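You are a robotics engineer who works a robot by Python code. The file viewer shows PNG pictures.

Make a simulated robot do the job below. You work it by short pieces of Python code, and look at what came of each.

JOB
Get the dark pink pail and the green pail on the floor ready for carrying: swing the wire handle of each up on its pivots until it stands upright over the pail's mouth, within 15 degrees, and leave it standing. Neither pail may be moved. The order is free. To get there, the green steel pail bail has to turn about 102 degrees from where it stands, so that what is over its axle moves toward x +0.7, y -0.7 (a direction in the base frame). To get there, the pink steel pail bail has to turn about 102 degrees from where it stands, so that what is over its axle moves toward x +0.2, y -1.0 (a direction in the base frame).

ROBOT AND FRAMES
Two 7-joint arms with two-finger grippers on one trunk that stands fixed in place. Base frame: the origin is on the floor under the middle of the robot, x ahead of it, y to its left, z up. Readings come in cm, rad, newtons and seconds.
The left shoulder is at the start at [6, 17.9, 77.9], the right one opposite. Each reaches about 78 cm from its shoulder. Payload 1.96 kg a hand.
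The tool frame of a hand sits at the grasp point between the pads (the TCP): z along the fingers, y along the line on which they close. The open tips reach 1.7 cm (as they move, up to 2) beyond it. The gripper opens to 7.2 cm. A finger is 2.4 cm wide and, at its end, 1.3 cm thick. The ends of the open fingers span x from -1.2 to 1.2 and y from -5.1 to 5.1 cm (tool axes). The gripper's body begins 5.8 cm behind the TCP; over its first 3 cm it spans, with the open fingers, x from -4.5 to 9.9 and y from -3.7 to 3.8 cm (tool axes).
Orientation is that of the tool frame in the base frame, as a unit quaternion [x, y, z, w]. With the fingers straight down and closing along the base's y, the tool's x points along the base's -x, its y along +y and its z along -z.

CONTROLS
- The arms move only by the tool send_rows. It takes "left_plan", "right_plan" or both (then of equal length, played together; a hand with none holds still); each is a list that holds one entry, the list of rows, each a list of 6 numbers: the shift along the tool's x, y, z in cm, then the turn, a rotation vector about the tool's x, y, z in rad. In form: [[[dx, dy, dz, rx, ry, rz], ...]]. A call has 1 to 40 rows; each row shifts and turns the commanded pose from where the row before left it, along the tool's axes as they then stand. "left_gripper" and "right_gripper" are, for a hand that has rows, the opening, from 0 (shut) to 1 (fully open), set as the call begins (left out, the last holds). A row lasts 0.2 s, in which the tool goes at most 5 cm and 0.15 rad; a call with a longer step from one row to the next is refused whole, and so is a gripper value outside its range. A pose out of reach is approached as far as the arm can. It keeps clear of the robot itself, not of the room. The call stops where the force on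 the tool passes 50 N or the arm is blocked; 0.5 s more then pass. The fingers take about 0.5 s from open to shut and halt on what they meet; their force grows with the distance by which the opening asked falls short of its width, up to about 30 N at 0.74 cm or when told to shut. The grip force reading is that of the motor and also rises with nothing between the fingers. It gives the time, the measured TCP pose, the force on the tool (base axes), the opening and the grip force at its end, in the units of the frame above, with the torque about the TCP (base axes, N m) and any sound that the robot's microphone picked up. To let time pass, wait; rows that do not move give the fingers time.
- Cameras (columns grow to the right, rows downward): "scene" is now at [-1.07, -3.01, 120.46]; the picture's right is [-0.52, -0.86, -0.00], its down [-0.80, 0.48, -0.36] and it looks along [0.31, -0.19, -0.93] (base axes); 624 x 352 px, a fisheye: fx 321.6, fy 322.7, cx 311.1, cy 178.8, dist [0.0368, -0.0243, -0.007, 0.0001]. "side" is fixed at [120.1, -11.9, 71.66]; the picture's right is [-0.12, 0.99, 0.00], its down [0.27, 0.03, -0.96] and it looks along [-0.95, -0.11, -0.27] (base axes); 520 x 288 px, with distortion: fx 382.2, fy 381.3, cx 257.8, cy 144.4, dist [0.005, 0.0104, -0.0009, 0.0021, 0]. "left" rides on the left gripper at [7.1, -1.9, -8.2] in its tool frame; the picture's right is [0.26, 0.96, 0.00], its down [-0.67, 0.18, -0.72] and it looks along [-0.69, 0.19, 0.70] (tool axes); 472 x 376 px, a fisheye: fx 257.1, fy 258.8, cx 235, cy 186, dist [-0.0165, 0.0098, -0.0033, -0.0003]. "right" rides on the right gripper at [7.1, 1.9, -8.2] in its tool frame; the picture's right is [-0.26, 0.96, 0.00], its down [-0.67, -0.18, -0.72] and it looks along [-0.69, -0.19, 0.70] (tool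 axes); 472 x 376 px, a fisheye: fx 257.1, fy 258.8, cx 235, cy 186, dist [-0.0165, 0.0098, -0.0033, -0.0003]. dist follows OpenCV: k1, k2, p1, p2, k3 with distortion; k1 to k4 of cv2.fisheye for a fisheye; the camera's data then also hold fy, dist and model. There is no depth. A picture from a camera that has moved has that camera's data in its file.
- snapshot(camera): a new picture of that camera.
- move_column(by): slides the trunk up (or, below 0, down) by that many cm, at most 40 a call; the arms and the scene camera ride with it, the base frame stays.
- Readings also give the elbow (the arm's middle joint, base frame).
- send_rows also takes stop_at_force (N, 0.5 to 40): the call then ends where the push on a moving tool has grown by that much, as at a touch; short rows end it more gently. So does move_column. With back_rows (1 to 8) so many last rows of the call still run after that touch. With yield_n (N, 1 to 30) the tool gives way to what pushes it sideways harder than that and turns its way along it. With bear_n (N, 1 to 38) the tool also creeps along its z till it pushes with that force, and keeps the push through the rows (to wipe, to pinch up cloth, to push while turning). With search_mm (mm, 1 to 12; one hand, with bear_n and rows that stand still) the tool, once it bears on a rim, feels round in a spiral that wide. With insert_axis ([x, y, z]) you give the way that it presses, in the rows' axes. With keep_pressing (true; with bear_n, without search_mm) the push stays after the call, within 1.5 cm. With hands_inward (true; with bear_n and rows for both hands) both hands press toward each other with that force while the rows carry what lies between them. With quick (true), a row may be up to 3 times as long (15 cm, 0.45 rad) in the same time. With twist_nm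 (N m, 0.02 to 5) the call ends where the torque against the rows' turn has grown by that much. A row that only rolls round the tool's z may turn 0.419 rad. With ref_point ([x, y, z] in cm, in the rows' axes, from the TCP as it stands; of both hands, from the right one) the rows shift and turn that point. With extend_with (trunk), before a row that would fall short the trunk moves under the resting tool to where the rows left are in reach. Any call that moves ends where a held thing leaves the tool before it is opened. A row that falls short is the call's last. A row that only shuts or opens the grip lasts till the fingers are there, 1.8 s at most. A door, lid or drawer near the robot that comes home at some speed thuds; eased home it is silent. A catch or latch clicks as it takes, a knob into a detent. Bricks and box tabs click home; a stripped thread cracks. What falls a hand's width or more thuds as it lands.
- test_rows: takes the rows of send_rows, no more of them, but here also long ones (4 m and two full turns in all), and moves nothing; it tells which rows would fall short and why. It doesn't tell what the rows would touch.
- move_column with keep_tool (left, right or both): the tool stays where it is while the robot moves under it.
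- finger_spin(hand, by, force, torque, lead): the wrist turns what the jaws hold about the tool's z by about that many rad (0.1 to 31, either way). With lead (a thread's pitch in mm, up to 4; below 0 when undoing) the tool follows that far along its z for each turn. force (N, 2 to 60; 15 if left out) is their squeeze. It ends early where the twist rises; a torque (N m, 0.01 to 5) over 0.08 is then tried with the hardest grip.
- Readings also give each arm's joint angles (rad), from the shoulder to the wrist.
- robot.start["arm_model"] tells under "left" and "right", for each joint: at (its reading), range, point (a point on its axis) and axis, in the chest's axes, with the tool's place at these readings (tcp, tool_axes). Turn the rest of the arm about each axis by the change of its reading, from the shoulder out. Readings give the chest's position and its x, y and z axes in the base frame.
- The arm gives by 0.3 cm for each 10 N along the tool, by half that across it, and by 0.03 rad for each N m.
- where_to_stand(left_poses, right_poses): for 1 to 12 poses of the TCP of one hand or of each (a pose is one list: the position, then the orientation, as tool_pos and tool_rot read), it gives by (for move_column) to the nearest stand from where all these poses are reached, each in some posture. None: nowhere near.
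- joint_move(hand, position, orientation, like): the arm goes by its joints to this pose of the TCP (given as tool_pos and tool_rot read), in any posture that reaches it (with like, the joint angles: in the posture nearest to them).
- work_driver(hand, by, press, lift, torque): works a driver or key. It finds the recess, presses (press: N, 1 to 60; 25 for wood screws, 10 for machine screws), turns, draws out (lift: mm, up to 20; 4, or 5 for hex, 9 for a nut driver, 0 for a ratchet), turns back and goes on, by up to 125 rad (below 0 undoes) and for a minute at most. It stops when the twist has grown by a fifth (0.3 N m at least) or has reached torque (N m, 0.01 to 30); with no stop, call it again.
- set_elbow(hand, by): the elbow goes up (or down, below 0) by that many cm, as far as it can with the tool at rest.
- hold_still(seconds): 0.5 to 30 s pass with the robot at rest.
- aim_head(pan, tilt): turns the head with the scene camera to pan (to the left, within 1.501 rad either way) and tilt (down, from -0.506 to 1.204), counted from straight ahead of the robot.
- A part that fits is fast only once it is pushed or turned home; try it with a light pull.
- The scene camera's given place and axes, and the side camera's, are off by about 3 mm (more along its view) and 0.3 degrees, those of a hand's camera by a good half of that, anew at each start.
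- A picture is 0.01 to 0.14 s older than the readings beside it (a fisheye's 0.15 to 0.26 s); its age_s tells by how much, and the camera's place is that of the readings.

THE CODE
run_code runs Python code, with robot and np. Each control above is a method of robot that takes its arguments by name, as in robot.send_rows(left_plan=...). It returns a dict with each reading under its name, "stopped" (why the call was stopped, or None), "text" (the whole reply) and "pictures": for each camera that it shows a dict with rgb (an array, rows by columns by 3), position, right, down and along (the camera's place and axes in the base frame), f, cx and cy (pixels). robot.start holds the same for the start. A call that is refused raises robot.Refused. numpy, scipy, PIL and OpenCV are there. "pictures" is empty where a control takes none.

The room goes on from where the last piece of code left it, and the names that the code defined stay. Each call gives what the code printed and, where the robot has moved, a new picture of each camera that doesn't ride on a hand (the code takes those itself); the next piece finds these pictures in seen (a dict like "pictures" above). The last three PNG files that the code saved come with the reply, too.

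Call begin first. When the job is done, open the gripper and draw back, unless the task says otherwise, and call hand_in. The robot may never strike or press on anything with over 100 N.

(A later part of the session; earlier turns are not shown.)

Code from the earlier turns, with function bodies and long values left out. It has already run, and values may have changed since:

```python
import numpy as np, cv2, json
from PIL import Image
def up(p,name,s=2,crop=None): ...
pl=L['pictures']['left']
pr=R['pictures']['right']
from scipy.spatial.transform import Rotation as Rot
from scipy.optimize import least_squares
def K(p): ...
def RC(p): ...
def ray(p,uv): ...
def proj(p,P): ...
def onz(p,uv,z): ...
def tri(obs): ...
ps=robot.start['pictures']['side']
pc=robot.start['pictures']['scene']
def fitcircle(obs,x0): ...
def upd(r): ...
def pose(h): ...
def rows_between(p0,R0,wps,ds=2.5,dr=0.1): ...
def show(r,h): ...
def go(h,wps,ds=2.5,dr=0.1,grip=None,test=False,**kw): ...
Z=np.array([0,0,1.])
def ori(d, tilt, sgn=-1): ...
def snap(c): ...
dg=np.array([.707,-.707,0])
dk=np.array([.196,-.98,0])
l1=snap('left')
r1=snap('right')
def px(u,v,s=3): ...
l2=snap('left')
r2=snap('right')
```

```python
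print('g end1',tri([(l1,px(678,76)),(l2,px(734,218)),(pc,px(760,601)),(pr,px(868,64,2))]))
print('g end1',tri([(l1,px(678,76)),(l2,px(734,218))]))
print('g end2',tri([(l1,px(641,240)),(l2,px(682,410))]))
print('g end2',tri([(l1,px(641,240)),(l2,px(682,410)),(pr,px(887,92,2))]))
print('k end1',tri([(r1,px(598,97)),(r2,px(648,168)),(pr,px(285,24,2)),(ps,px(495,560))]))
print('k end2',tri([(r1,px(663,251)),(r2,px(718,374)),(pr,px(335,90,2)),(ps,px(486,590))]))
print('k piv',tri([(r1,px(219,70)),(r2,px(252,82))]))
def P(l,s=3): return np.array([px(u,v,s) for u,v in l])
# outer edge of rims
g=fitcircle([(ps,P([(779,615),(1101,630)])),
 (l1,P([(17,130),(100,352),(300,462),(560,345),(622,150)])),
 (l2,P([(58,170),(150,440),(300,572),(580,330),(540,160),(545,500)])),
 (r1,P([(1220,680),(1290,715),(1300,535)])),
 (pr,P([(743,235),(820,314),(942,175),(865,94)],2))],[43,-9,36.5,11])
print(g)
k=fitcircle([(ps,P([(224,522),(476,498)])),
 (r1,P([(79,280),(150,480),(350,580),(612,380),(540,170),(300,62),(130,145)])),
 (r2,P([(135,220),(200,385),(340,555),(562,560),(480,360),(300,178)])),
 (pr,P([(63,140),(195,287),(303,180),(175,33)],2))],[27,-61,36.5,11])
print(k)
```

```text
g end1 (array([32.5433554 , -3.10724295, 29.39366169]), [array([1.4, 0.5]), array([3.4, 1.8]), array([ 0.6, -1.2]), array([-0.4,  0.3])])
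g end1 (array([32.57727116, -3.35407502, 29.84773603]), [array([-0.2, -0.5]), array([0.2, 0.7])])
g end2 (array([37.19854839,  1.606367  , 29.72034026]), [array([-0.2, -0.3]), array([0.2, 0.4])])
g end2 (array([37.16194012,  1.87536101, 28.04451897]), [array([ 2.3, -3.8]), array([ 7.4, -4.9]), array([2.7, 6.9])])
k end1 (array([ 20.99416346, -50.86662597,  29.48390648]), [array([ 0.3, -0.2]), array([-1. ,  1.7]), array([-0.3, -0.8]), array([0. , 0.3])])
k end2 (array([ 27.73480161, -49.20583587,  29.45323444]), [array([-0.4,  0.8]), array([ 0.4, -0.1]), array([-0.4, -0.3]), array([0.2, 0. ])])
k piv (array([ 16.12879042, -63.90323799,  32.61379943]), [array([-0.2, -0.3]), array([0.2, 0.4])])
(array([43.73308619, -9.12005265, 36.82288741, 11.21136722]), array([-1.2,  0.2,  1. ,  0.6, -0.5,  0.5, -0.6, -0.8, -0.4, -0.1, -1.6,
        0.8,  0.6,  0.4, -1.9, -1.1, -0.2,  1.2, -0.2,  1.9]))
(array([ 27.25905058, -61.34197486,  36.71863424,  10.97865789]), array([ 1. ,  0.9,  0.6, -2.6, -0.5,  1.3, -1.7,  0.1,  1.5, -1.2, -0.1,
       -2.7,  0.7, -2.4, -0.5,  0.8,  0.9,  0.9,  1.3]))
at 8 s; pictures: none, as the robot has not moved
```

```python
G=dict(c=np.array([43.73,-9.12,32.6]),d=np.array([.731,-.683,0]),S=np.array([34.89,-.87,29.75]))
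Kp=dict(c=np.array([27.26,-61.34,32.4]),d=np.array([.245,-.9695,0]),S=np.array([24.36,-50.04,29.47]))
for H in (G,Kp):
    H['d']/=np.linalg.norm(H['d']); v=H['S']-H['c']; H['R']=np.linalg.norm(v); H['e0']=np.degrees(np.arcsin(v[2]/H['R'])); print(H['R'],H['e0'])
def sleeve(H,el): e=np.radians(el); return H['c']+H['R']*(-H['d']*np.cos(e)+Z*np.sin(e))
def tp(H,el,tilt,zs,ys=0):
    R=ori(H['d'],tilt); return sleeve(H,el)-R.apply([0,ys,zs]),R
for h,H in (('left',G),('right',Kp)):
    w=[tp(H,H['e0'],80,7),tp(H,H['e0'],80,1.7),tp(H,10,78,1.7),tp(H,30,62,1.7),tp(H,50,42,1),tp(H,70,22,.5),tp(H,90,5,.5),tp(H,90,5,8)]
    go(h,w,test=True,ds=5,dr=.15)
r=upd(robot.send_rows(left_plan=[[[0]*6]*3],left_gripper=0.25)); show(r,'left')
l3=snap('left'); up(l3,'l.png',4,crop=(120,60,360,300))
```

```text
12.422986758424882 -13.262540374453708
12.028503647586433 -14.09840845961012
left hand would fall short: row 9 (row 9: the arm would meet the robot's body; short by 0.9 cm and 0.0 rad; another posture of the arm reaches the last pose; with extend_with the robot looks for a place from which the rows are in reach)
every row is in reach
left t 9.6 stop None pos [29.92, -0.94, 42.01] rot [-0.38, 0.909, -0.159, 0.065] F [0.2, 0.1, 0.2] T [0.0, -0.02, 0.02] w 1.83 g 0.1 q [-0.429, 0.942, 0.171, 2.311, 0.094, -0.442, 1.206] elb [27.36, 7.34, 90.75]
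at 10 s; pictures: scene, side, l.png
```

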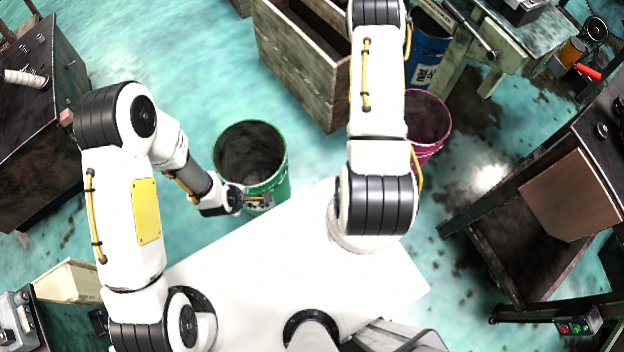

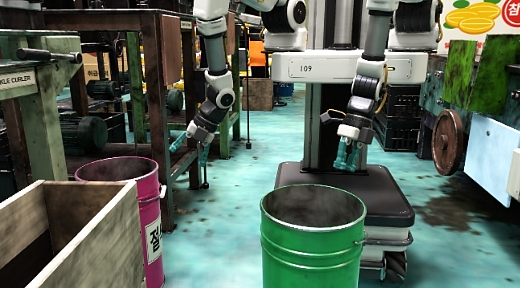

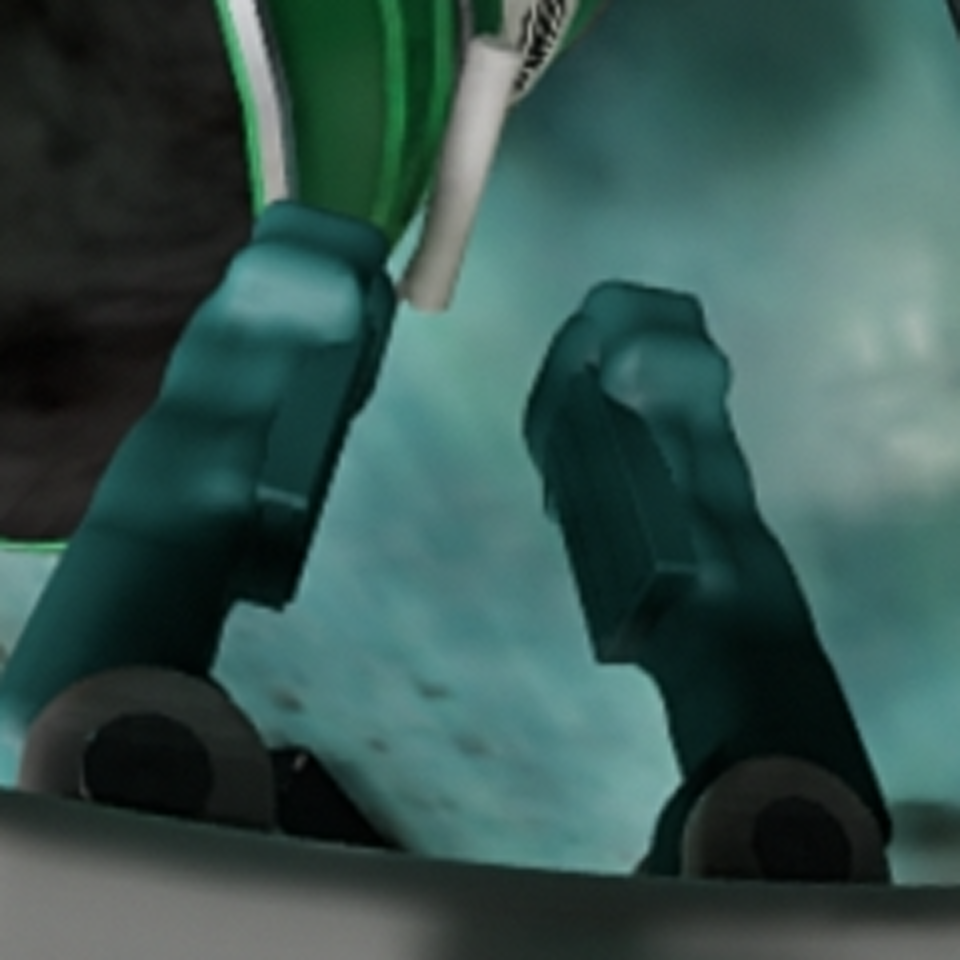

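```python
def intool(h,p,uv,x):
    t,R=pose(h); o=R.inv().apply(np.array(p['position'])-t); v=R.inv().apply(ray(p,uv))
    return (o+v*((x-o[0])/v[:,:1])).round(2)
def pxc(u,v,s,c): return px(u,v,s)+np.array(c[:2])
pts=[pxc(u,v,4,(120,60)) for u,v in [(280,202),(385,235),(600,284),(695,296),(262,487),(305,497),(657,568),(697,570),(590,365),(360,345),(290,608),(598,660),(527,425)]]
for x in (1.2,0.5,0,-1.1): print(x,intool('left',l3,pts,x)[:,1:].tolist())
for tl,zs in ((80,4),(75,5),(70,5),(75,4)):
    H=G
    print(tl,zs); go('left',[tp(H,H['e0'],50,8),tp(H,H['e0'],tl,zs),tp(H,H['e0'],tl,1.7),tp(H,10,75,1.7),tp(H,30,62,1.7),tp(H,50,42,1),tp(H,70,22,.5),tp(H,90,5,.5),tp(H,90,5,8)],test=True,ds=5,dr=.15)
```

```text
1.2 [[-2.56, 1.97], [-1.34, 1.72], [1.18, 1.76], [2.45, 2.06], [-2.09, -2.42], [-1.74, -2.44], [1.24, -2.5], [1.63, -2.44], [0.89, 0.14], [-1.45, -0.35], [-1.74, -3.55], [0.61, -3.56], [0.16, -1.02]]
0.5 [[-2.62, 3.18], [-1.25, 2.91], [1.57, 2.95], [2.99, 3.28], [-2.1, -1.73], [-1.71, -1.75], [1.64, -1.82], [2.08, -1.75], [1.24, 1.13], [-1.38, 0.58], [-1.7, -3.0], [0.93, -3.01], [0.42, -0.16]]
0 [[-2.66, 4.05], [-1.19, 3.76], [1.85, 3.8], [3.37, 4.16], [-2.1, -1.24], [-1.68, -1.26], [1.92, -1.34], [2.39, -1.26], [1.49, 1.84], [-1.33, 1.25], [-1.67, -2.61], [1.15, -2.62], [0.61, 0.45]]
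-1.1 [[-2.76, 5.96], [-1.06, 5.62], [2.46, 5.67], [4.22, 6.08], [-2.11, -0.16], [-1.63, -0.19], [2.54, -0.27], [3.09, -0.19], [2.05, 3.4], [-1.22, 2.72], [-1.62, -1.74], [1.65, -1.75], [1.03, 1.8]]
80 4
left hand would fall short: row 9 (row 9: the arm would meet the robot's body; short by 1.0 cm and 0.0 rad; another posture of the arm reaches the last pose; with extend_with the robot looks for a place from which the rows are in reach)
75 5
every row is in reach
70 5
every row is in reach
75 4
every row is in reach
at 10 s; pictures: scene, side
```

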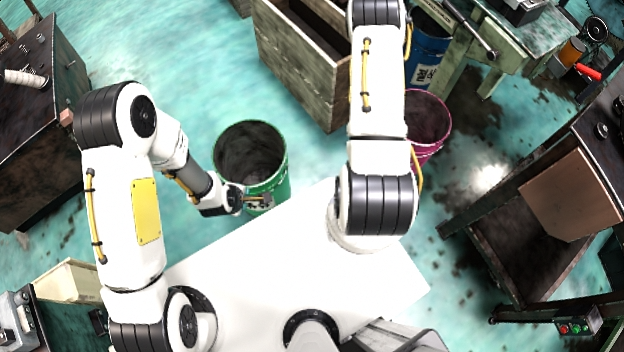

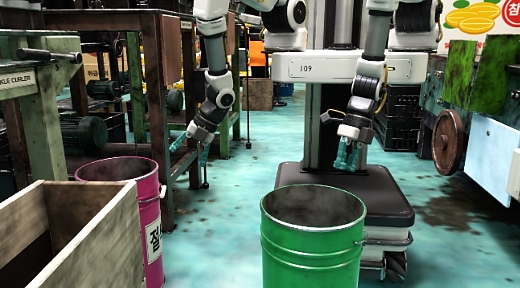

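```python
H=G
go('left',[tp(H,H['e0'],50,8)],ds=1.5,dr=.07)
l4=snap('left')
go('left',[tp(H,H['e0'],75,5.5)],ds=1,dr=.05)
robot.hold_still(seconds=0.5)
l5=snap('left'); up(l4,'l4.png',3); up(l5,'l5.png',3)
```

```text
left t 11.7 stop None pos [30.38, 3.15, 35.1] rot [-0.36, 0.831, -0.388, 0.169] F [0.5, -0.7, -0.4] T [-0.02, 0.03, 0.01] w 1.83 g 0.1 q [-0.175, 1.518, 0.075, 2.147, -0.389, -1.311, 1.227] elb [32.61, 12.85, 75.93]
left t 14.0 stop None pos [31.11, 2.83, 31.09] rot [-0.315, 0.728, -0.56, 0.241] F [-0.2, 0.1, 0.4] T [0.0, -0.04, 0.0] w 1.83 g 0.0 q [-0.136, 1.932, 0.026, 1.709, -0.606, -1.709, 1.267] elb [29.42, 14.02, 65.22]
at 15 s; pictures: scene, side, l4.png, l5.png
```

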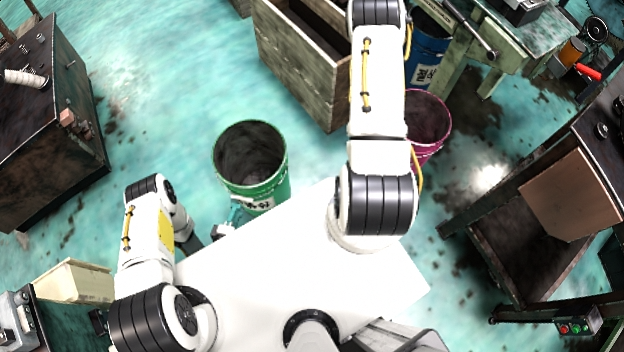

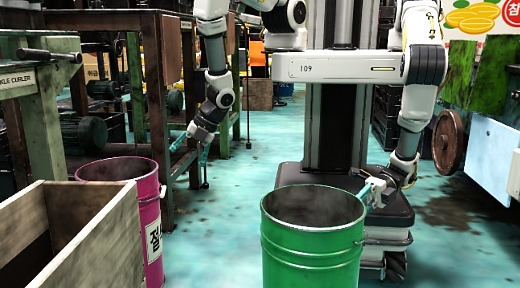

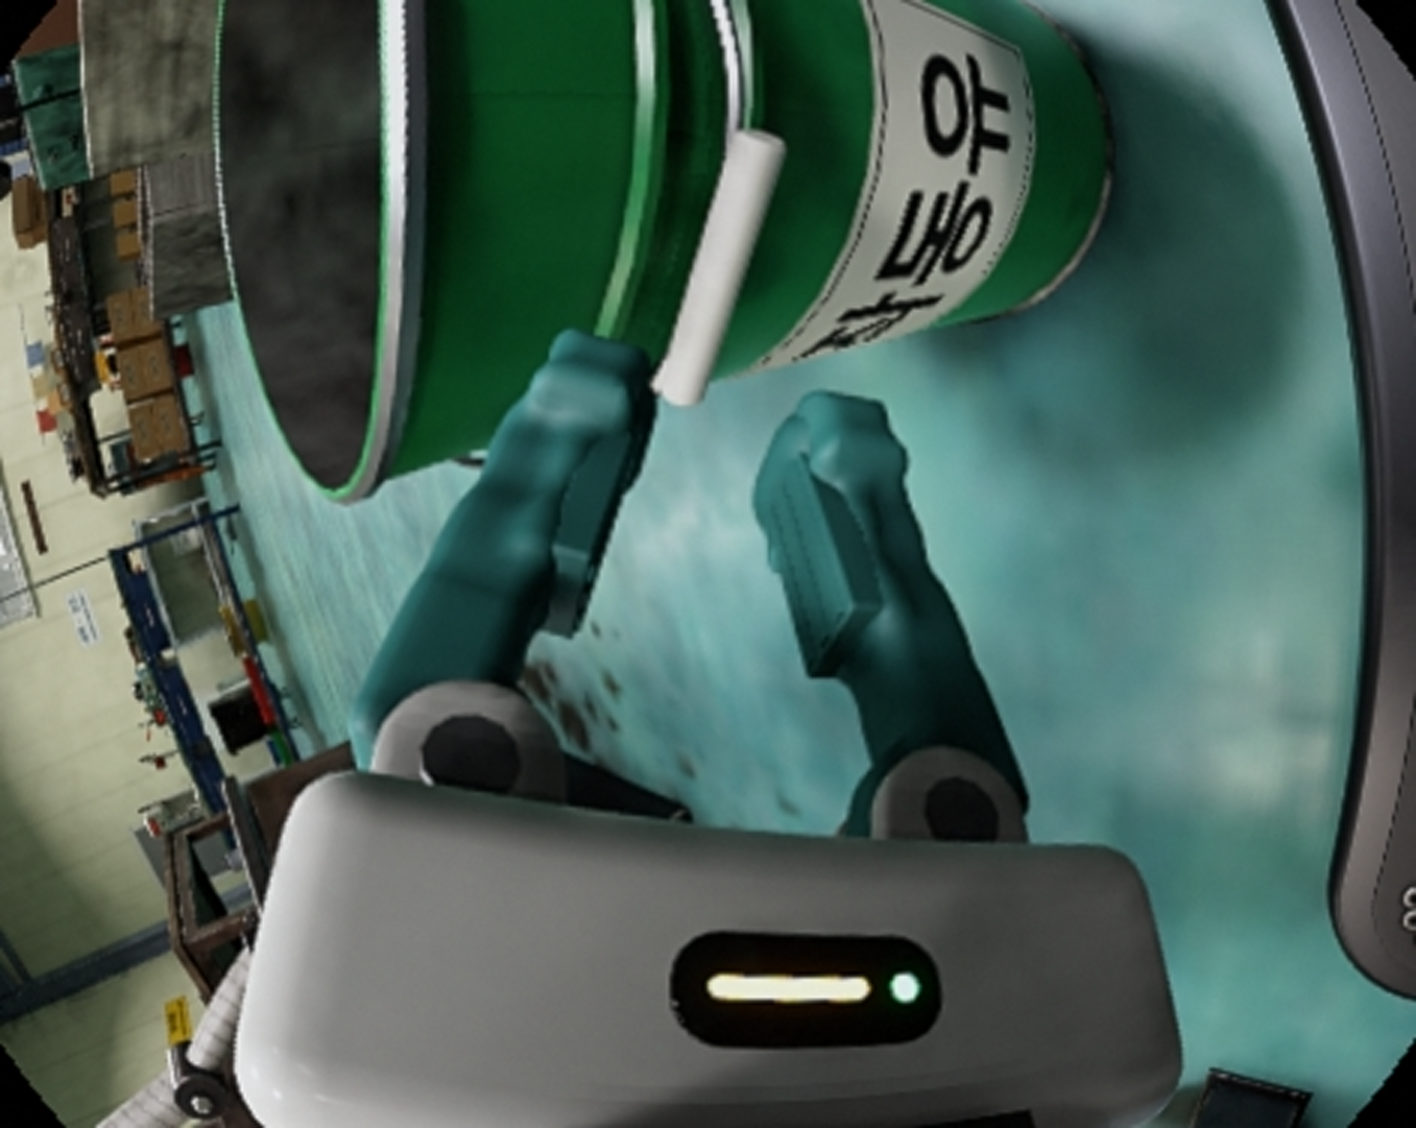

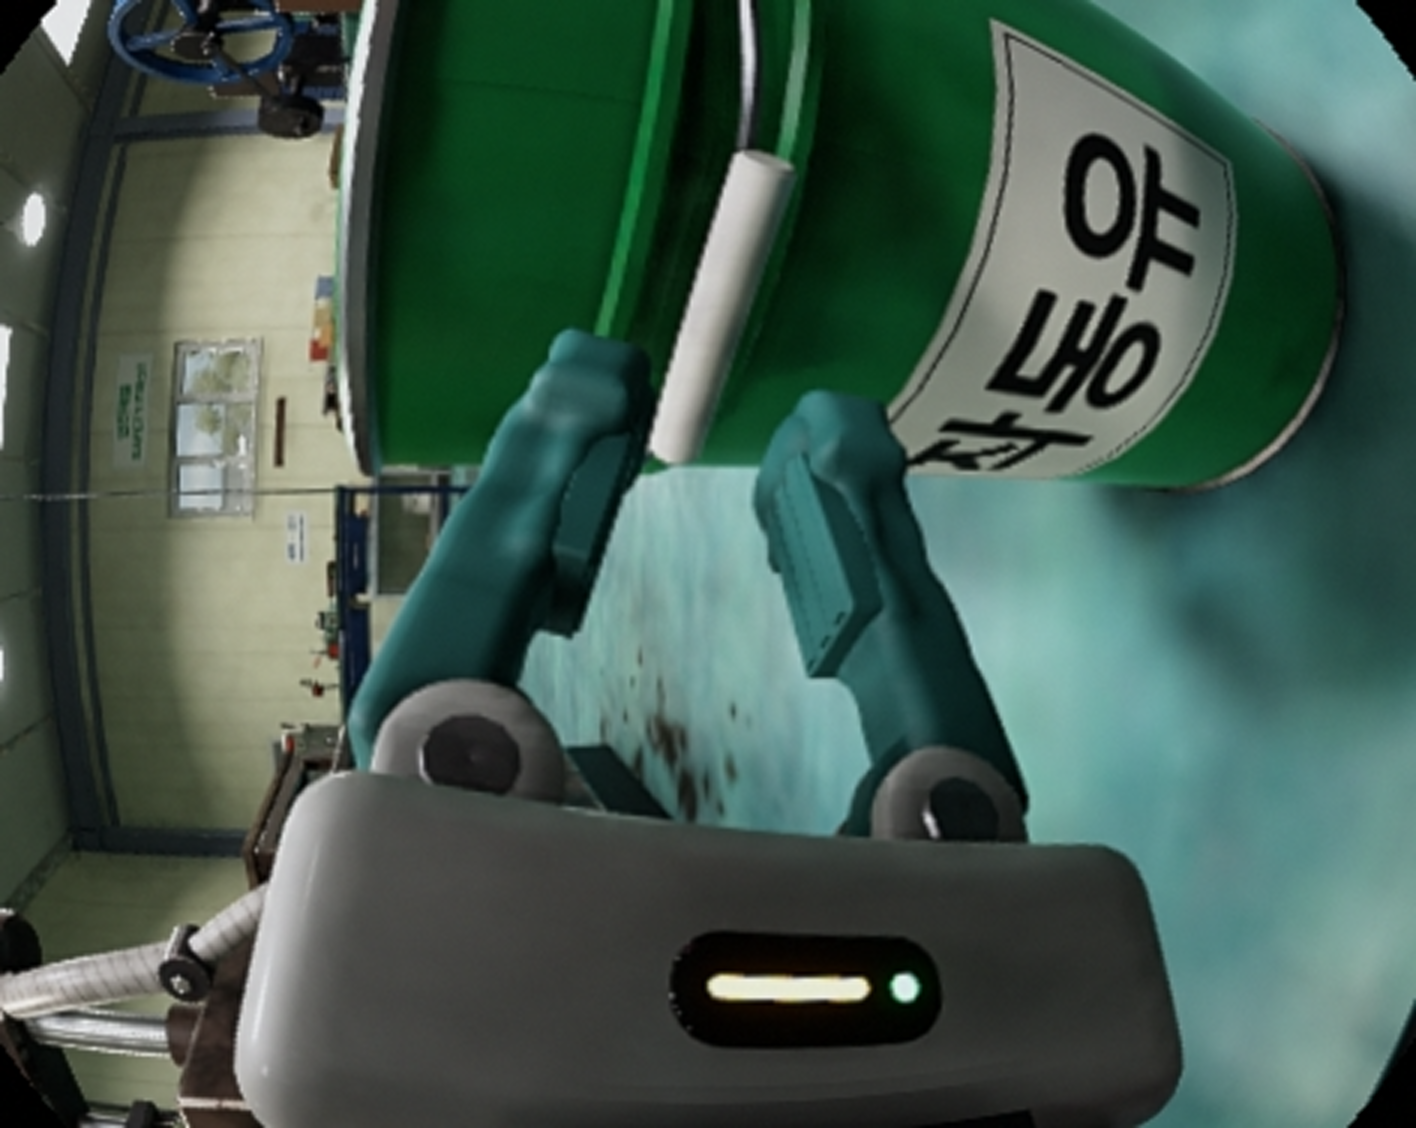

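```python
e1=tri([(l1,px(678,76)),(l2,px(734,218)),(l4,px(761,140)),(l5,px(765,163))]);print(e1)
e2=tri([(l1,px(641,240)),(l2,px(682,410)),(l4,px(680,395)),(l5,px(673,452))]);print(e2)
print((e1[0]+e2[0])/2, np.linalg.norm(e1[0]-e2[0]))
def torusfit(obs,x0,rm=None):
    th=np.linspace(0,2*np.pi,3000)
    def res(x):
        out=[]
        C=np.c_[x[0]+x[3]*np.cos(th),x[1]+x[3]*np.sin(th),np.full_like(th,x[2])]
        for p,uvs in obs:
            W=C-np.array(p['position'])
            for v in ray(p,uvs):
                t=W@v; dd=np.linalg.norm(W-t[:,None]*v,axis=1); i=dd.argmin()
                out.append((dd[i]-(x[4] if rm is None else rm))/t[i]*p['f'])
        return np.array(out)
    r=least_squares(res,x0,diff_step=1e-4); return r.x.round(2),r.fun.round(1)
print(torusfit([(l1,P([(17,130),(100,352),(300,462),(560,345),(622,150),(602,150),(25,130)])),
 (l2,P([(58,170),(150,440),(300,572),(580,330),(540,160),(545,500),(551,330),(510,160),(66,170)])),
 (l4,P([(428,100),(380,100),(414,300),(378,300),(216,100),(345,505),(390,430)])),
 (l5,P([(385,50),(372,200),(368,400),(355,50),(336,250)]))],[43.7,-9.1,36.5,10.8,.35]))
def overlay(p,H,el,name,s=3,crop=None,rim=(36.5,10.8)):
    im=cv2.resize(p['rgb'],None,fx=s,fy=s,interpolation=cv2.INTER_CUBIC).copy()
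    a=np.cross(Z,H['d']);S=sleeve(H,el);u=(S-H['c'])/H['R']
    def pl_(Q,col):
        for q in proj(p,Q):
            if np.all(np.abs(q)<3000): cv2.circle(im,(int((q[0]+.5)*s),int((q[1]+.5)*s)),1,col,-1)
    th=np.linspace(0,2*np.pi,200)
    pl_(np.c_[H['c'][0]+rim[1]*np.cos(th),H['c'][1]+rim[1]*np.sin(th),np.full_like(th,rim[0])],(255,255,0))
    ph=np.linspace(-np.pi/2,np.pi/2,100)
    pl_(H['c']+11.55*np.sin(ph)[:,None]*a+H['R']*np.cos(ph)[:,None]*u,(255,0,0))
    w=np.cross(a,u);th=np.linspace(0,2*np.pi,30)
    for e in (-3.4,3.4): pl_(S+e*a+.55*(np.cos(th)[:,None]*u+np.sin(th)[:,None]*w),(0,0,255))
    if crop: im=im[crop[1]*s:crop[3]*s,crop[0]*s:crop[2]*s]
    Image.fromarray(im).save(name)
overlay(l5,G,G['e0'],'l5.png');overlay(r1,G,G['e0'],'r1.png',s=6,crop=(340,50,472,250));overlay(seen['side'],G,G['e0'],'s.png',s=6,crop=(240,160,400,288))
```

```text
(array([32.68458966, -3.31972645, 29.46339665]), [array([-0.8, -0.3]), array([0.6, 0.4]), array([1.1, 0. ]), array([-1.3, -0. ])])
(array([37.32926295,  1.68204758, 29.47614214]), [array([-0.6, -0. ]), array([0.3, 0.3]), array([ 1.5, -0.3]), array([-1.3, -0. ])])
[35.0069263  -0.81883943 29.46976939] 6.825752401111684
(array([43.74, -8.98, 36.68, 10.74,  0.32]), array([ 0.7,  0.1,  0.8, -0.1,  1.3, -2.4, -1.9,  1.4,  0.4,  0. ,  1. ,
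       -1.1, -0.6, -1.2, -0.2, -1.2,  1.5,  2.1, -1.2,  2.1,  1.7,  1.3,
       -3.3,  0.5,  2.2,  0.8, -2.1, -2.1]))
at 15 s; pictures: l5.png, r1.png, s.png
```

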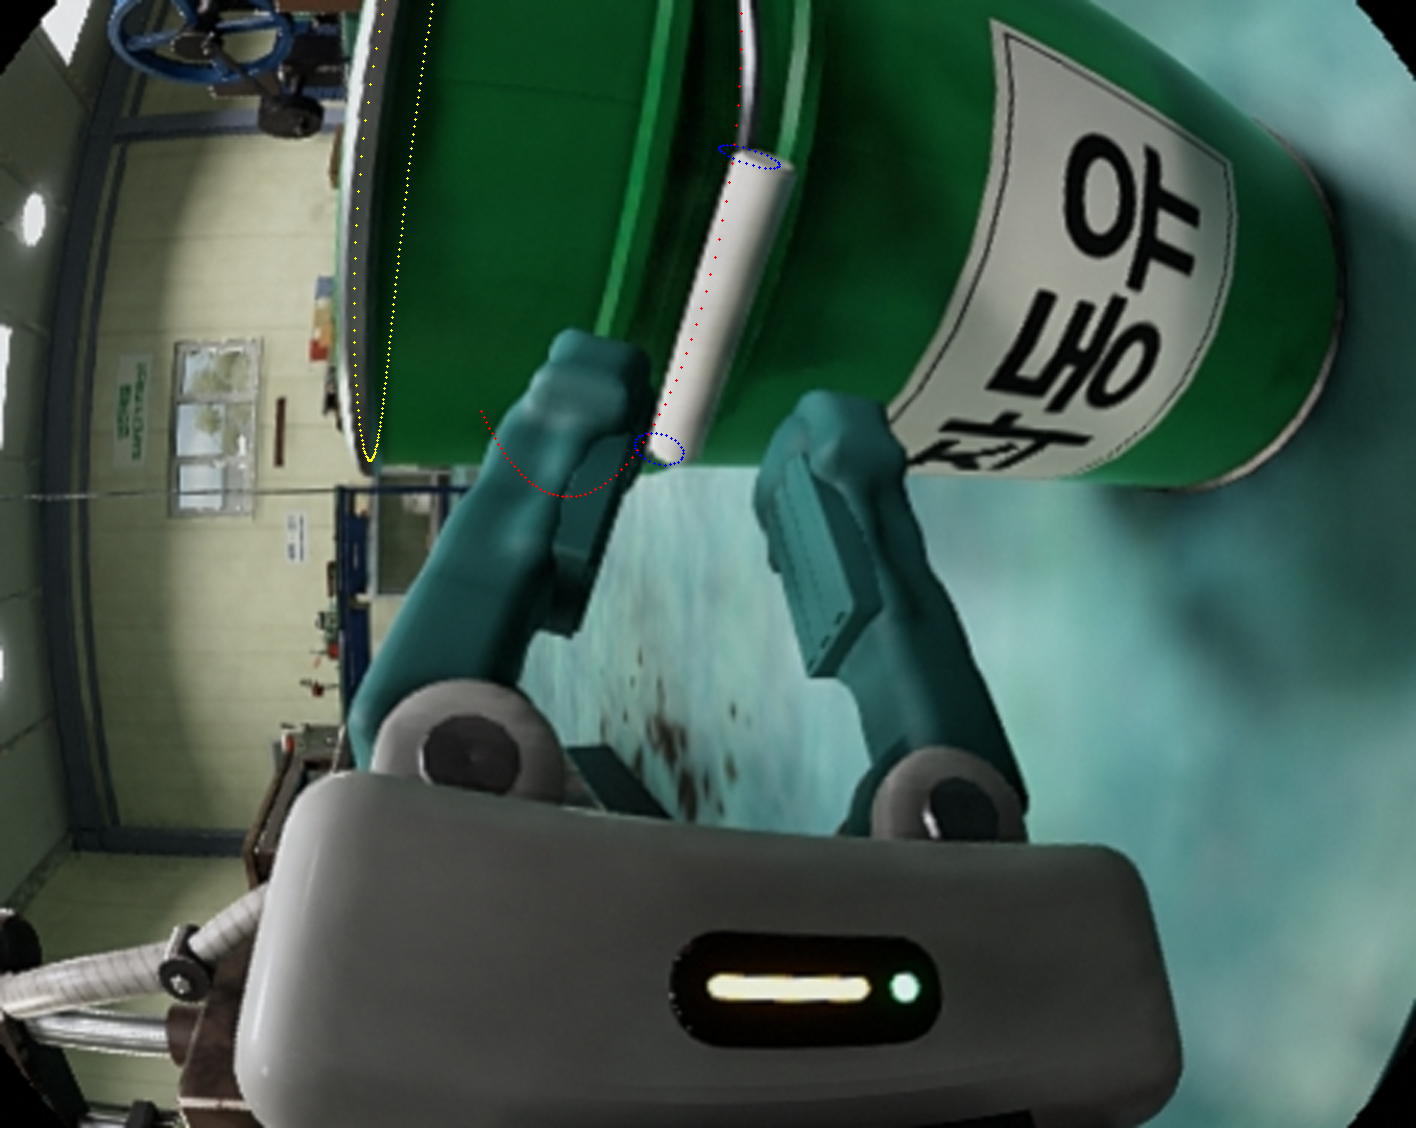

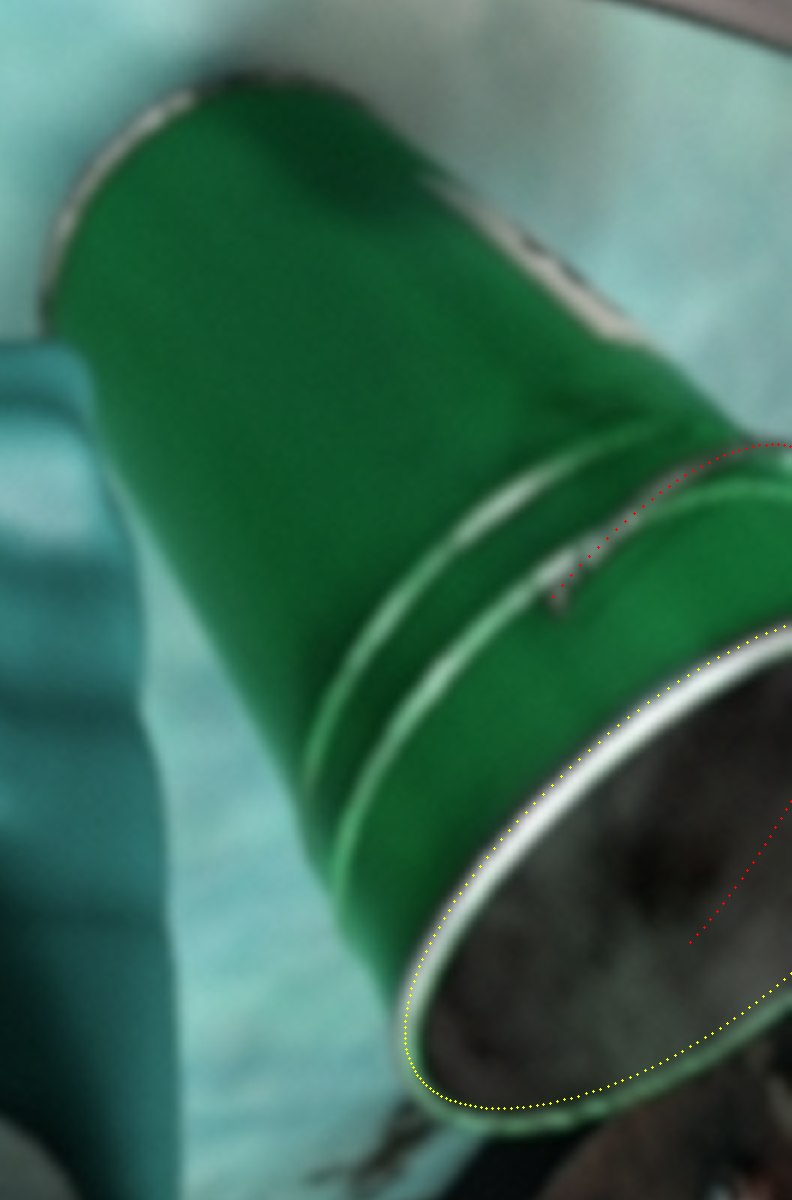

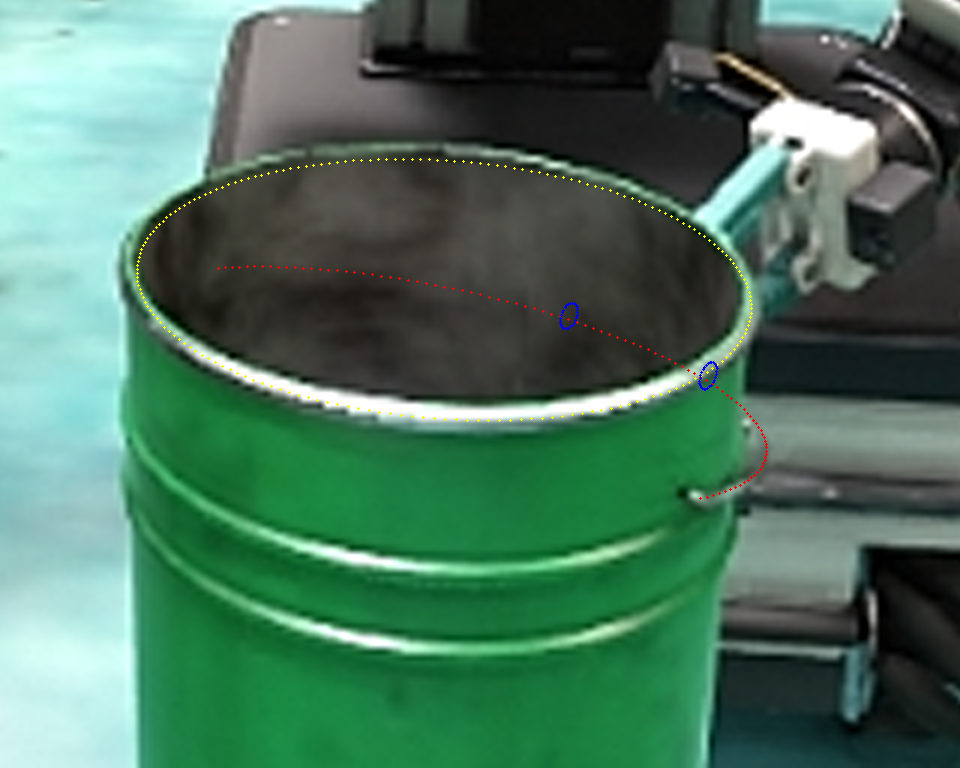

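```python
def setH(H,c,S):
    H['c']=np.array(c,float);H['S']=np.array(S,float);v=H['S']-H['c'];H['R']=np.linalg.norm(v);H['e0']=np.degrees(np.arcsin(v[2]/H['R']))
    H['d']=-np.r_[v[:2],0]/np.linalg.norm(v[:2]);print(H)
setH(G,[43.74,-9.0,32.6],[35.0,-.82,29.47])
def tq(H,el,tilt,zs,psi,ys=0):
    R0=ori(H['d'],tilt); ax=R0.apply([1,0,0]); s=H['R']*np.tan(np.radians(psi))
    R=R0*Rot.from_rotvec([0,-np.radians(psi),0])
    return sleeve(H,el)+s*ax-R.apply([0,ys,zs]),R
def tilt_of(el): return float(np.interp(el,[-15,-5,5,10,35,60,90],[75,80,82,80,55,35,15]))
for psi in (13.5,-13.5):
    p_,R_=tq(G,20,70,1.2,psi); v=G['c']-p_; print(psi,R_.inv().apply(v).round(2))
    w=[tq(G,G['e0'],75,4.5,psi),tq(G,G['e0'],75,1.2,psi)]+[tq(G,e,tilt_of(e),1.2,psi) for e in (-5,5,10,20,35,50,70,90)]+[tq(G,90,15,8,psi)]
    go('left',w,test=True,ds=5,dr=.15)
```

```text
{'c': array([43.74, -9.  , 32.6 ]), 'd': array([ 0.73011007, -0.68332956, -0.        ]), 'S': array([35.  , -0.82, 29.47]), 'R': np.float64(12.37323320720983), 'e0': np.float64(-14.653059466024548)}
13.5 [-0.   -0.   13.92]
left hand would fall short: row 2 (row 2: the arm would meet the robot's body; short by 2.1 cm and 0.122 rad; another posture of the arm reaches the last pose; with extend_with the robot looks for a place from which the rows are in reach)
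-13.5 [-0.   -0.   13.92]
every row is in reach
at 15 s; pictures: scene, side
```

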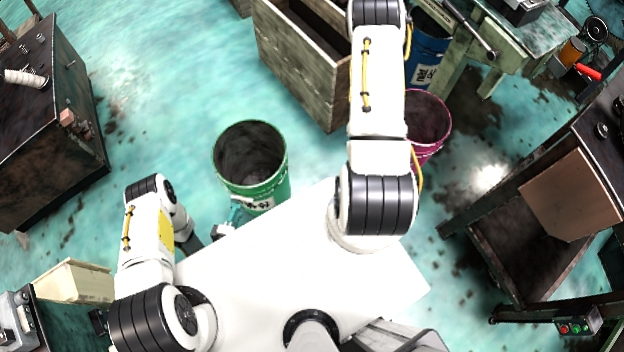

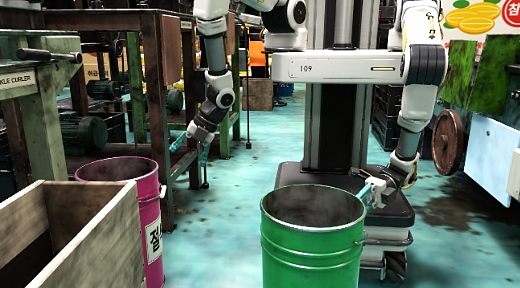

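```python
PS=-13.5
go('left',[tq(G,G['e0'],75,3.6,PS)],ds=.6,dr=.04)
r=upd(robot.hold_still(seconds=0.6));show(r,'left');print(tq(G,G['e0'],75,3.6,PS)[0])
l6=snap('left'); overlay(l6,G,G['e0'],'l.png',rim=(36.68,10.74))
```

```text
left t 16.5 stop None pos [35.02, 4.27, 30.42] rot [-0.249, 0.75, -0.592, 0.156] F [-0.7, -0.3, 0.1] T [-0.01, 0.0, -0.03] w 1.83 g 0.0 q [-0.147, 1.901, -0.129, 1.538, -0.808, -1.614, 1.499] elb [30.14, 14.75, 65.74]
left t 17.1 stop None pos [35.02, 4.28, 30.41] rot [-0.249, 0.751, -0.592, 0.156] F [0.3, 0.2, -0.8] T [0.02, 0.0, -0.02] w 1.83 g 0.0 q [-0.147, 1.901, -0.129, 1.538, -0.806, -1.614, 1.499] elb [30.14, 14.75, 65.74]
[35.13544979  4.27292653 30.37600428]
at 17 s; pictures: scene, side, l.png
```

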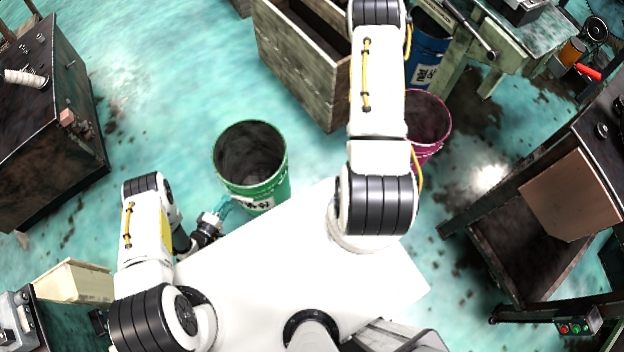

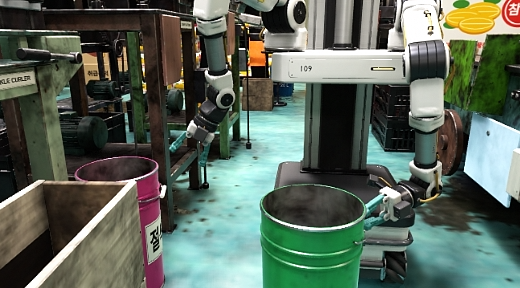

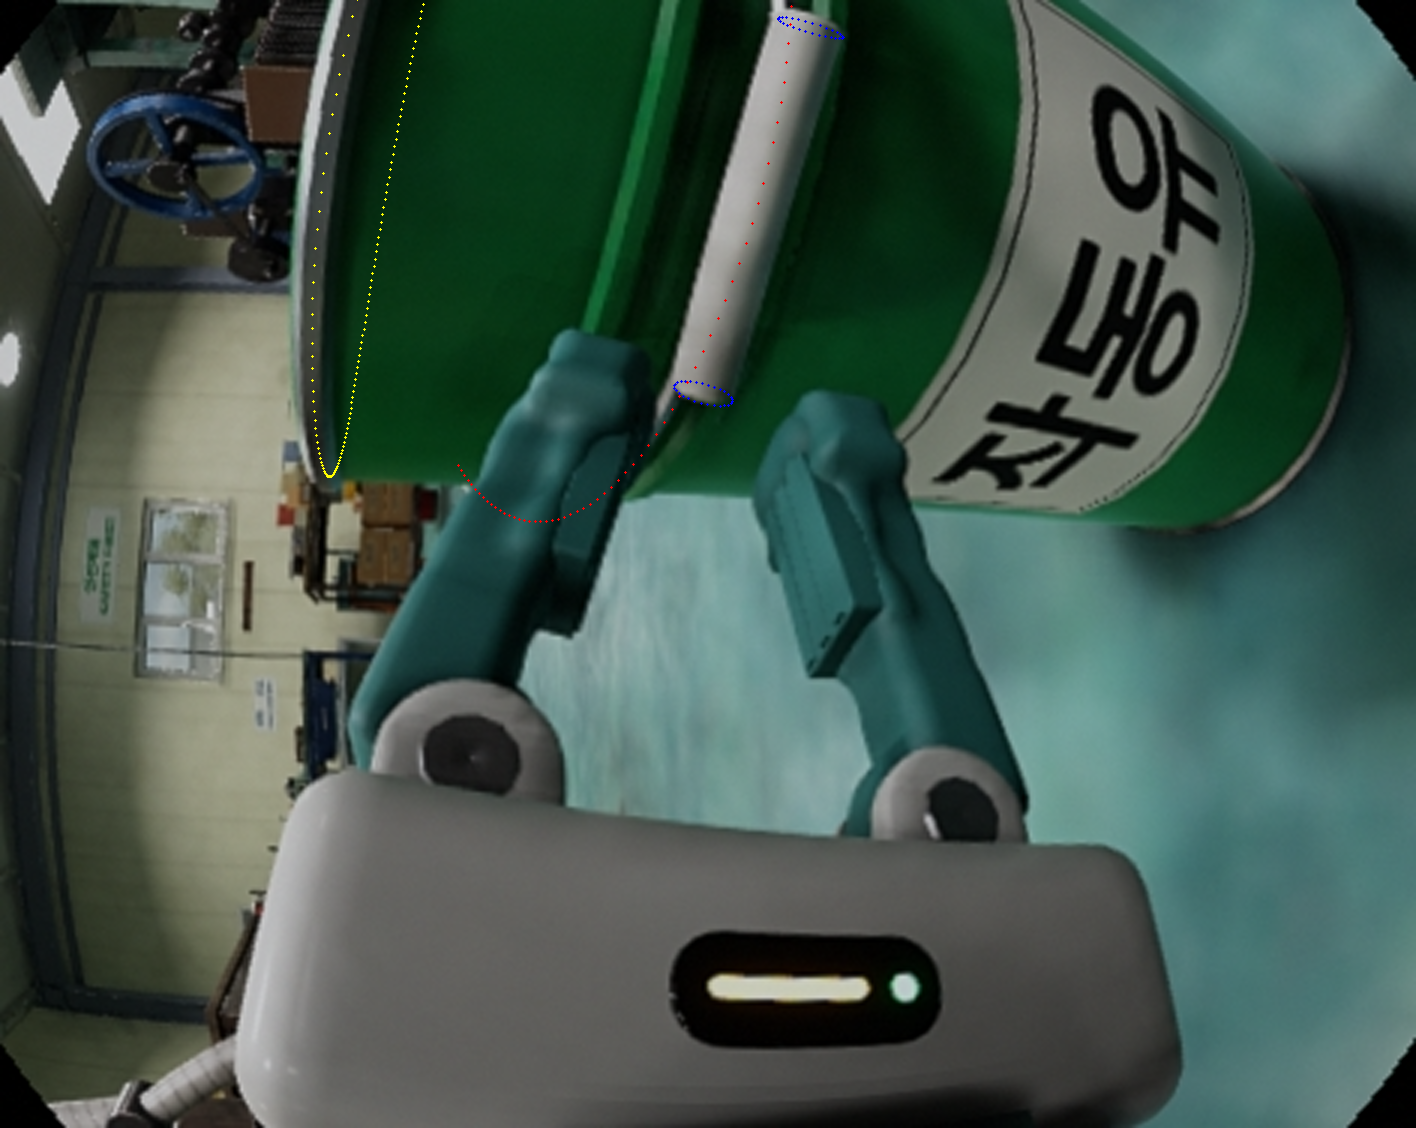

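```python
go('left',[tq(G,G['e0'],75,1.2,PS)],ds=.25,dr=.04,stop_at_force=2.5)
r=upd(robot.hold_still(seconds=0.6));show(r,'left');print(tq(G,G['e0'],75,1.2,PS)[0])
l7=snap('left'); overlay(l7,G,G['e0'],'l.png',rim=(36.68,10.74),s=4,crop=(80,0,360,240))
```

```text
left t 19.5 stop None pos [36.44, 2.42, 29.69] rot [-0.246, 0.752, -0.592, 0.153] F [0.1, 0.3, 0.7] T [-0.02, 0.03, 0.03] w 1.83 g 0.0 q [-0.168, 1.909, -0.096, 1.468, -0.796, -1.548, 1.524] elb [30.1, 14.3, 65.69]
left t 20.1 stop None pos [36.45, 2.44, 29.69] rot [-0.245, 0.752, -0.592, 0.154] F [0.9, 0.5, -0.7] T [0.01, -0.01, -0.03] w 1.83 g 0.0 q [-0.168, 1.909, -0.096, 1.47, -0.796, -1.548, 1.524] elb [30.1, 14.3, 65.69]
[36.39839323  2.32352805 29.77200143]
at 20 s; pictures: scene, side, l.png
```

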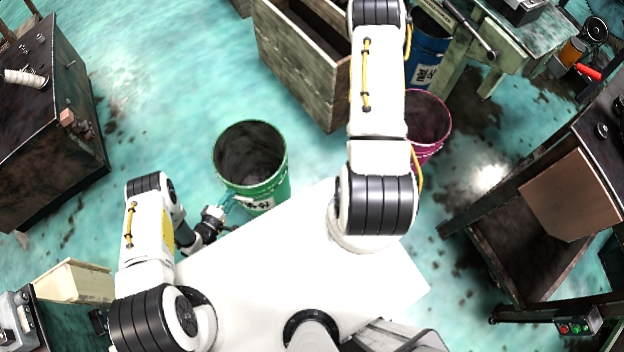

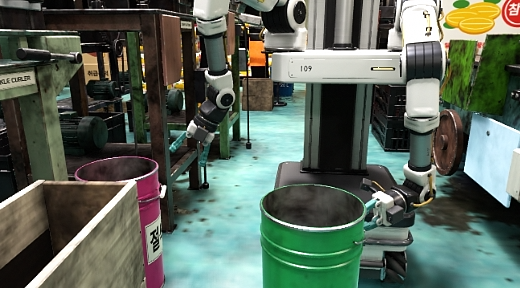

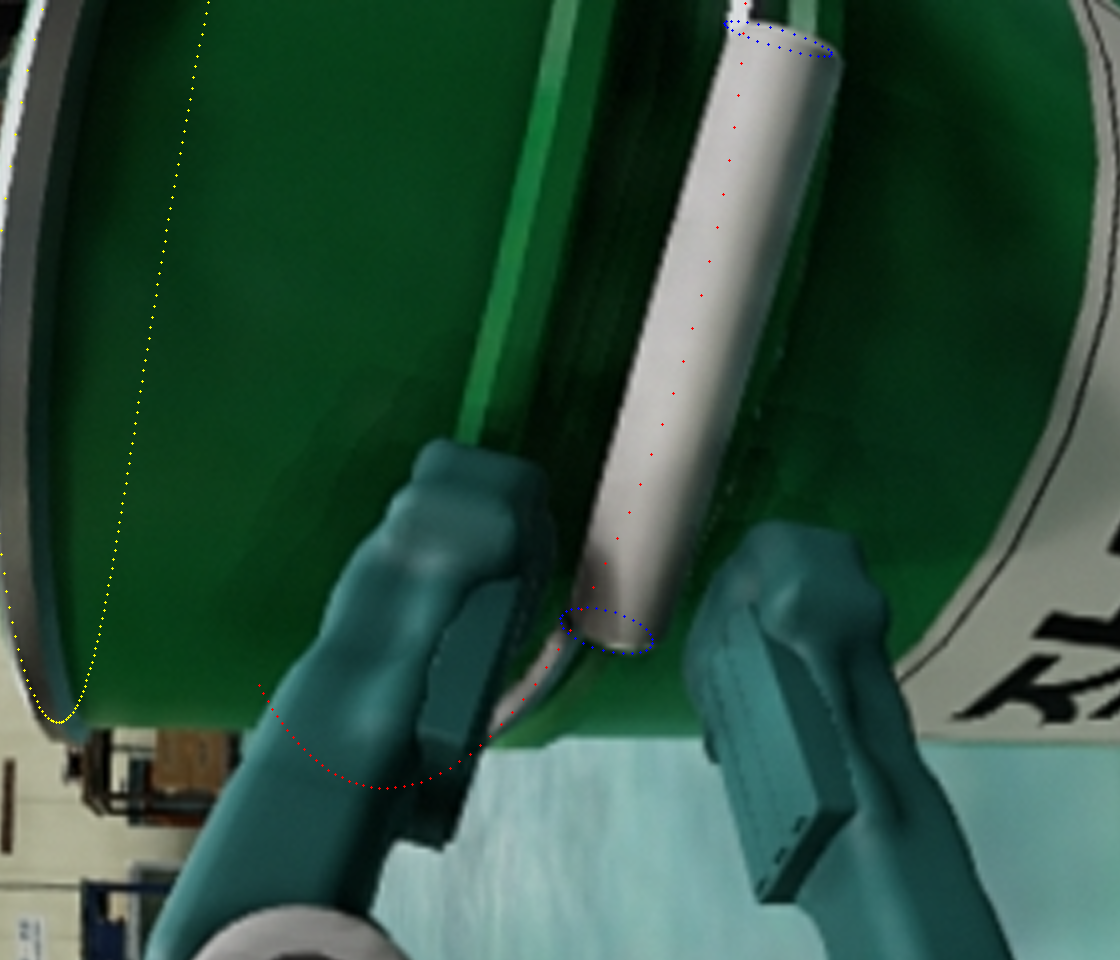

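```python
r=upd(robot.send_rows(left_plan=[[[0]*6]*4],left_gripper=0.17)); show(r,'left')
def arc(h,H,e_from,e_to,psi,zs=1.2,step=1.5,sf=4,tf=tilt_of):
    n=int(np.ceil(abs(e_to-e_from)/step)); els=np.linspace(e_from,e_to,n+1)[1:]
    zz=zs if callable(zs) else (lambda e:zs)
    w=[tq(H,e,tf(e),zz(e),psi) for e in els]
    r=go(h,w,ds=1.5,dr=.1,stop_at_force=sf)
    r=upd(robot.hold_still(seconds=0.6));show(r,h);print('want',w[-1][0].round(2))
arc('left',G,G['e0'],-3,PS)
l8=snap('left'); overlay(l8,G,-3,'l.png',rim=(36.68,10.74),s=4,crop=(80,0,360,240))
```

```text
left t 21.3 stop None pos [36.48, 2.41, 29.72] rot [-0.247, 0.752, -0.591, 0.153] F [0.4, 0.0, -0.4] T [0.0, 0.01, -0.02] w 1.24 g 0.2 q [-0.168, 1.908, -0.096, 1.471, -0.796, -1.546, 1.524] elb [29.96, 13.93, 65.61]
left t 23.4 stop None pos [36.1, 2.54, 32.04] rot [-0.233, 0.725, -0.624, 0.174] F [0.4, 0.3, -0.3] T [0.01, -0.03, 0.02] w 1.24 g 0.2 q [-0.148, 1.888, -0.089, 1.524, -0.817, -1.66, 1.471] elb [30.41, 14.41, 66.23]
left t 24.0 stop None pos [36.11, 2.53, 32.04] rot [-0.233, 0.725, -0.624, 0.174] F [0.4, -0.5, 0.4] T [-0.02, 0.0, -0.01] w 1.24 g 0.4 q [-0.148, 1.888, -0.089, 1.524, -0.817, -1.66, 1.473] elb [30.26, 14.29, 66.17]
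want [36.1   2.6  32.15]
at 24 s; pictures: scene, side, l.png
```

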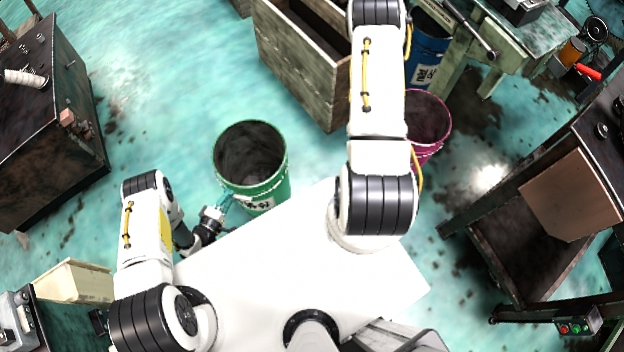

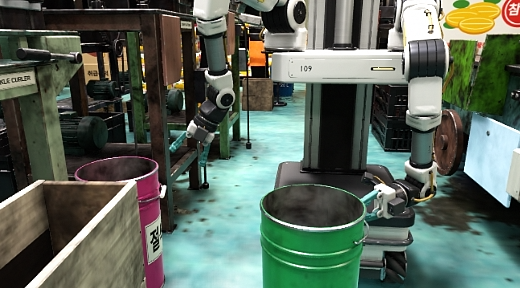

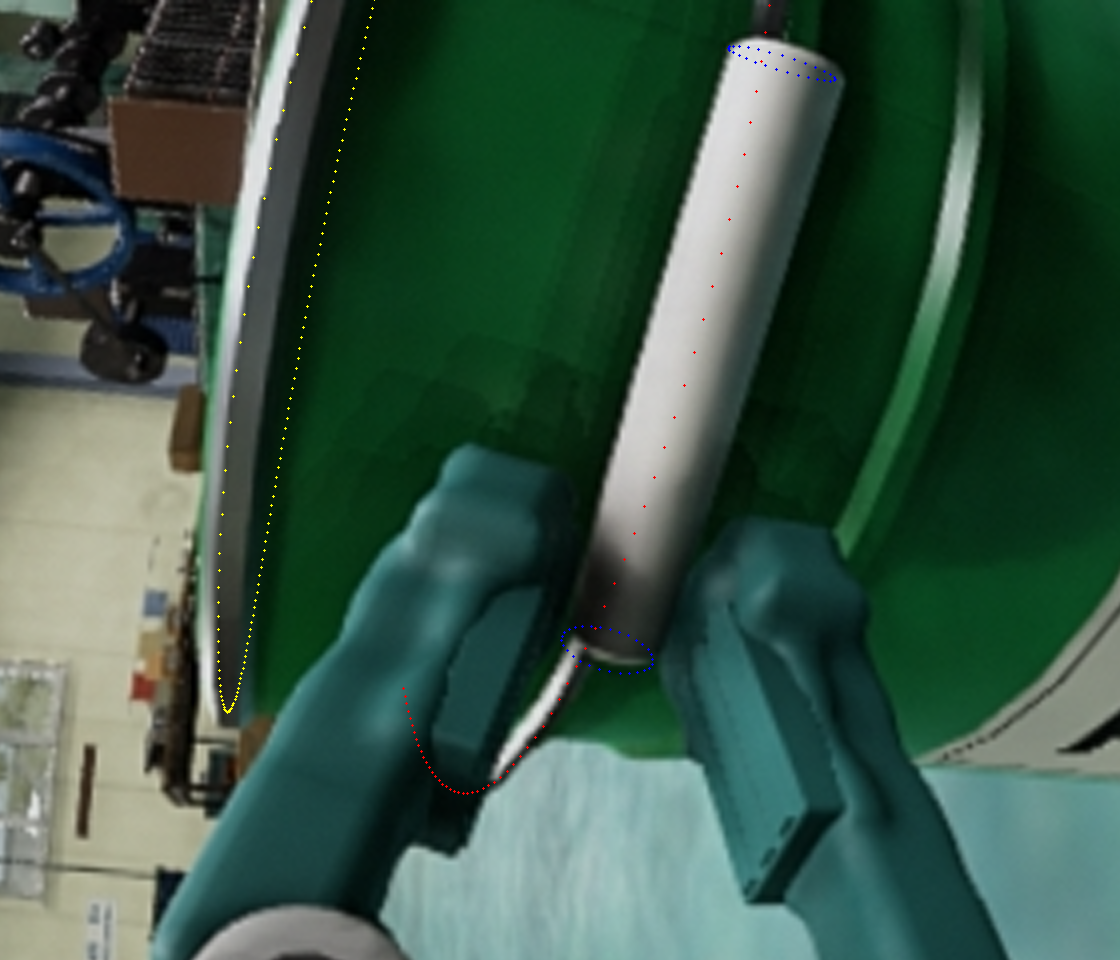

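```python
arc('left',G,-3,9,PS,step=1.2,sf=3)
l9=snap('left'); overlay(l9,G,9,'l.png',rim=(36.68,10.74),s=4,crop=(80,0,360,240))
```

```text
left t 26.4 stop None pos [36.29, 2.55, 34.74] rot [-0.233, 0.725, -0.624, 0.174] F [0.6, 0.3, 0.0] T [0.02, 0.01, -0.01] w 1.24 g 0.0 q [-0.173, 1.798, -0.103, 1.646, -0.805, -1.695, 1.461] elb [31.12, 14.0, 68.71]
left t 27.0 stop None pos [36.29, 2.53, 34.75] rot [-0.232, 0.724, -0.626, 0.175] F [-0.2, 0.3, -0.6] T [0.0, 0.0, 0.0] w 1.24 g 0.9 q [-0.173, 1.798, -0.103, 1.646, -0.805, -1.695, 1.461] elb [31.12, 14.0, 68.71]
want [36.2   2.51 34.73]
at 27 s; pictures: scene, side, l.png
```

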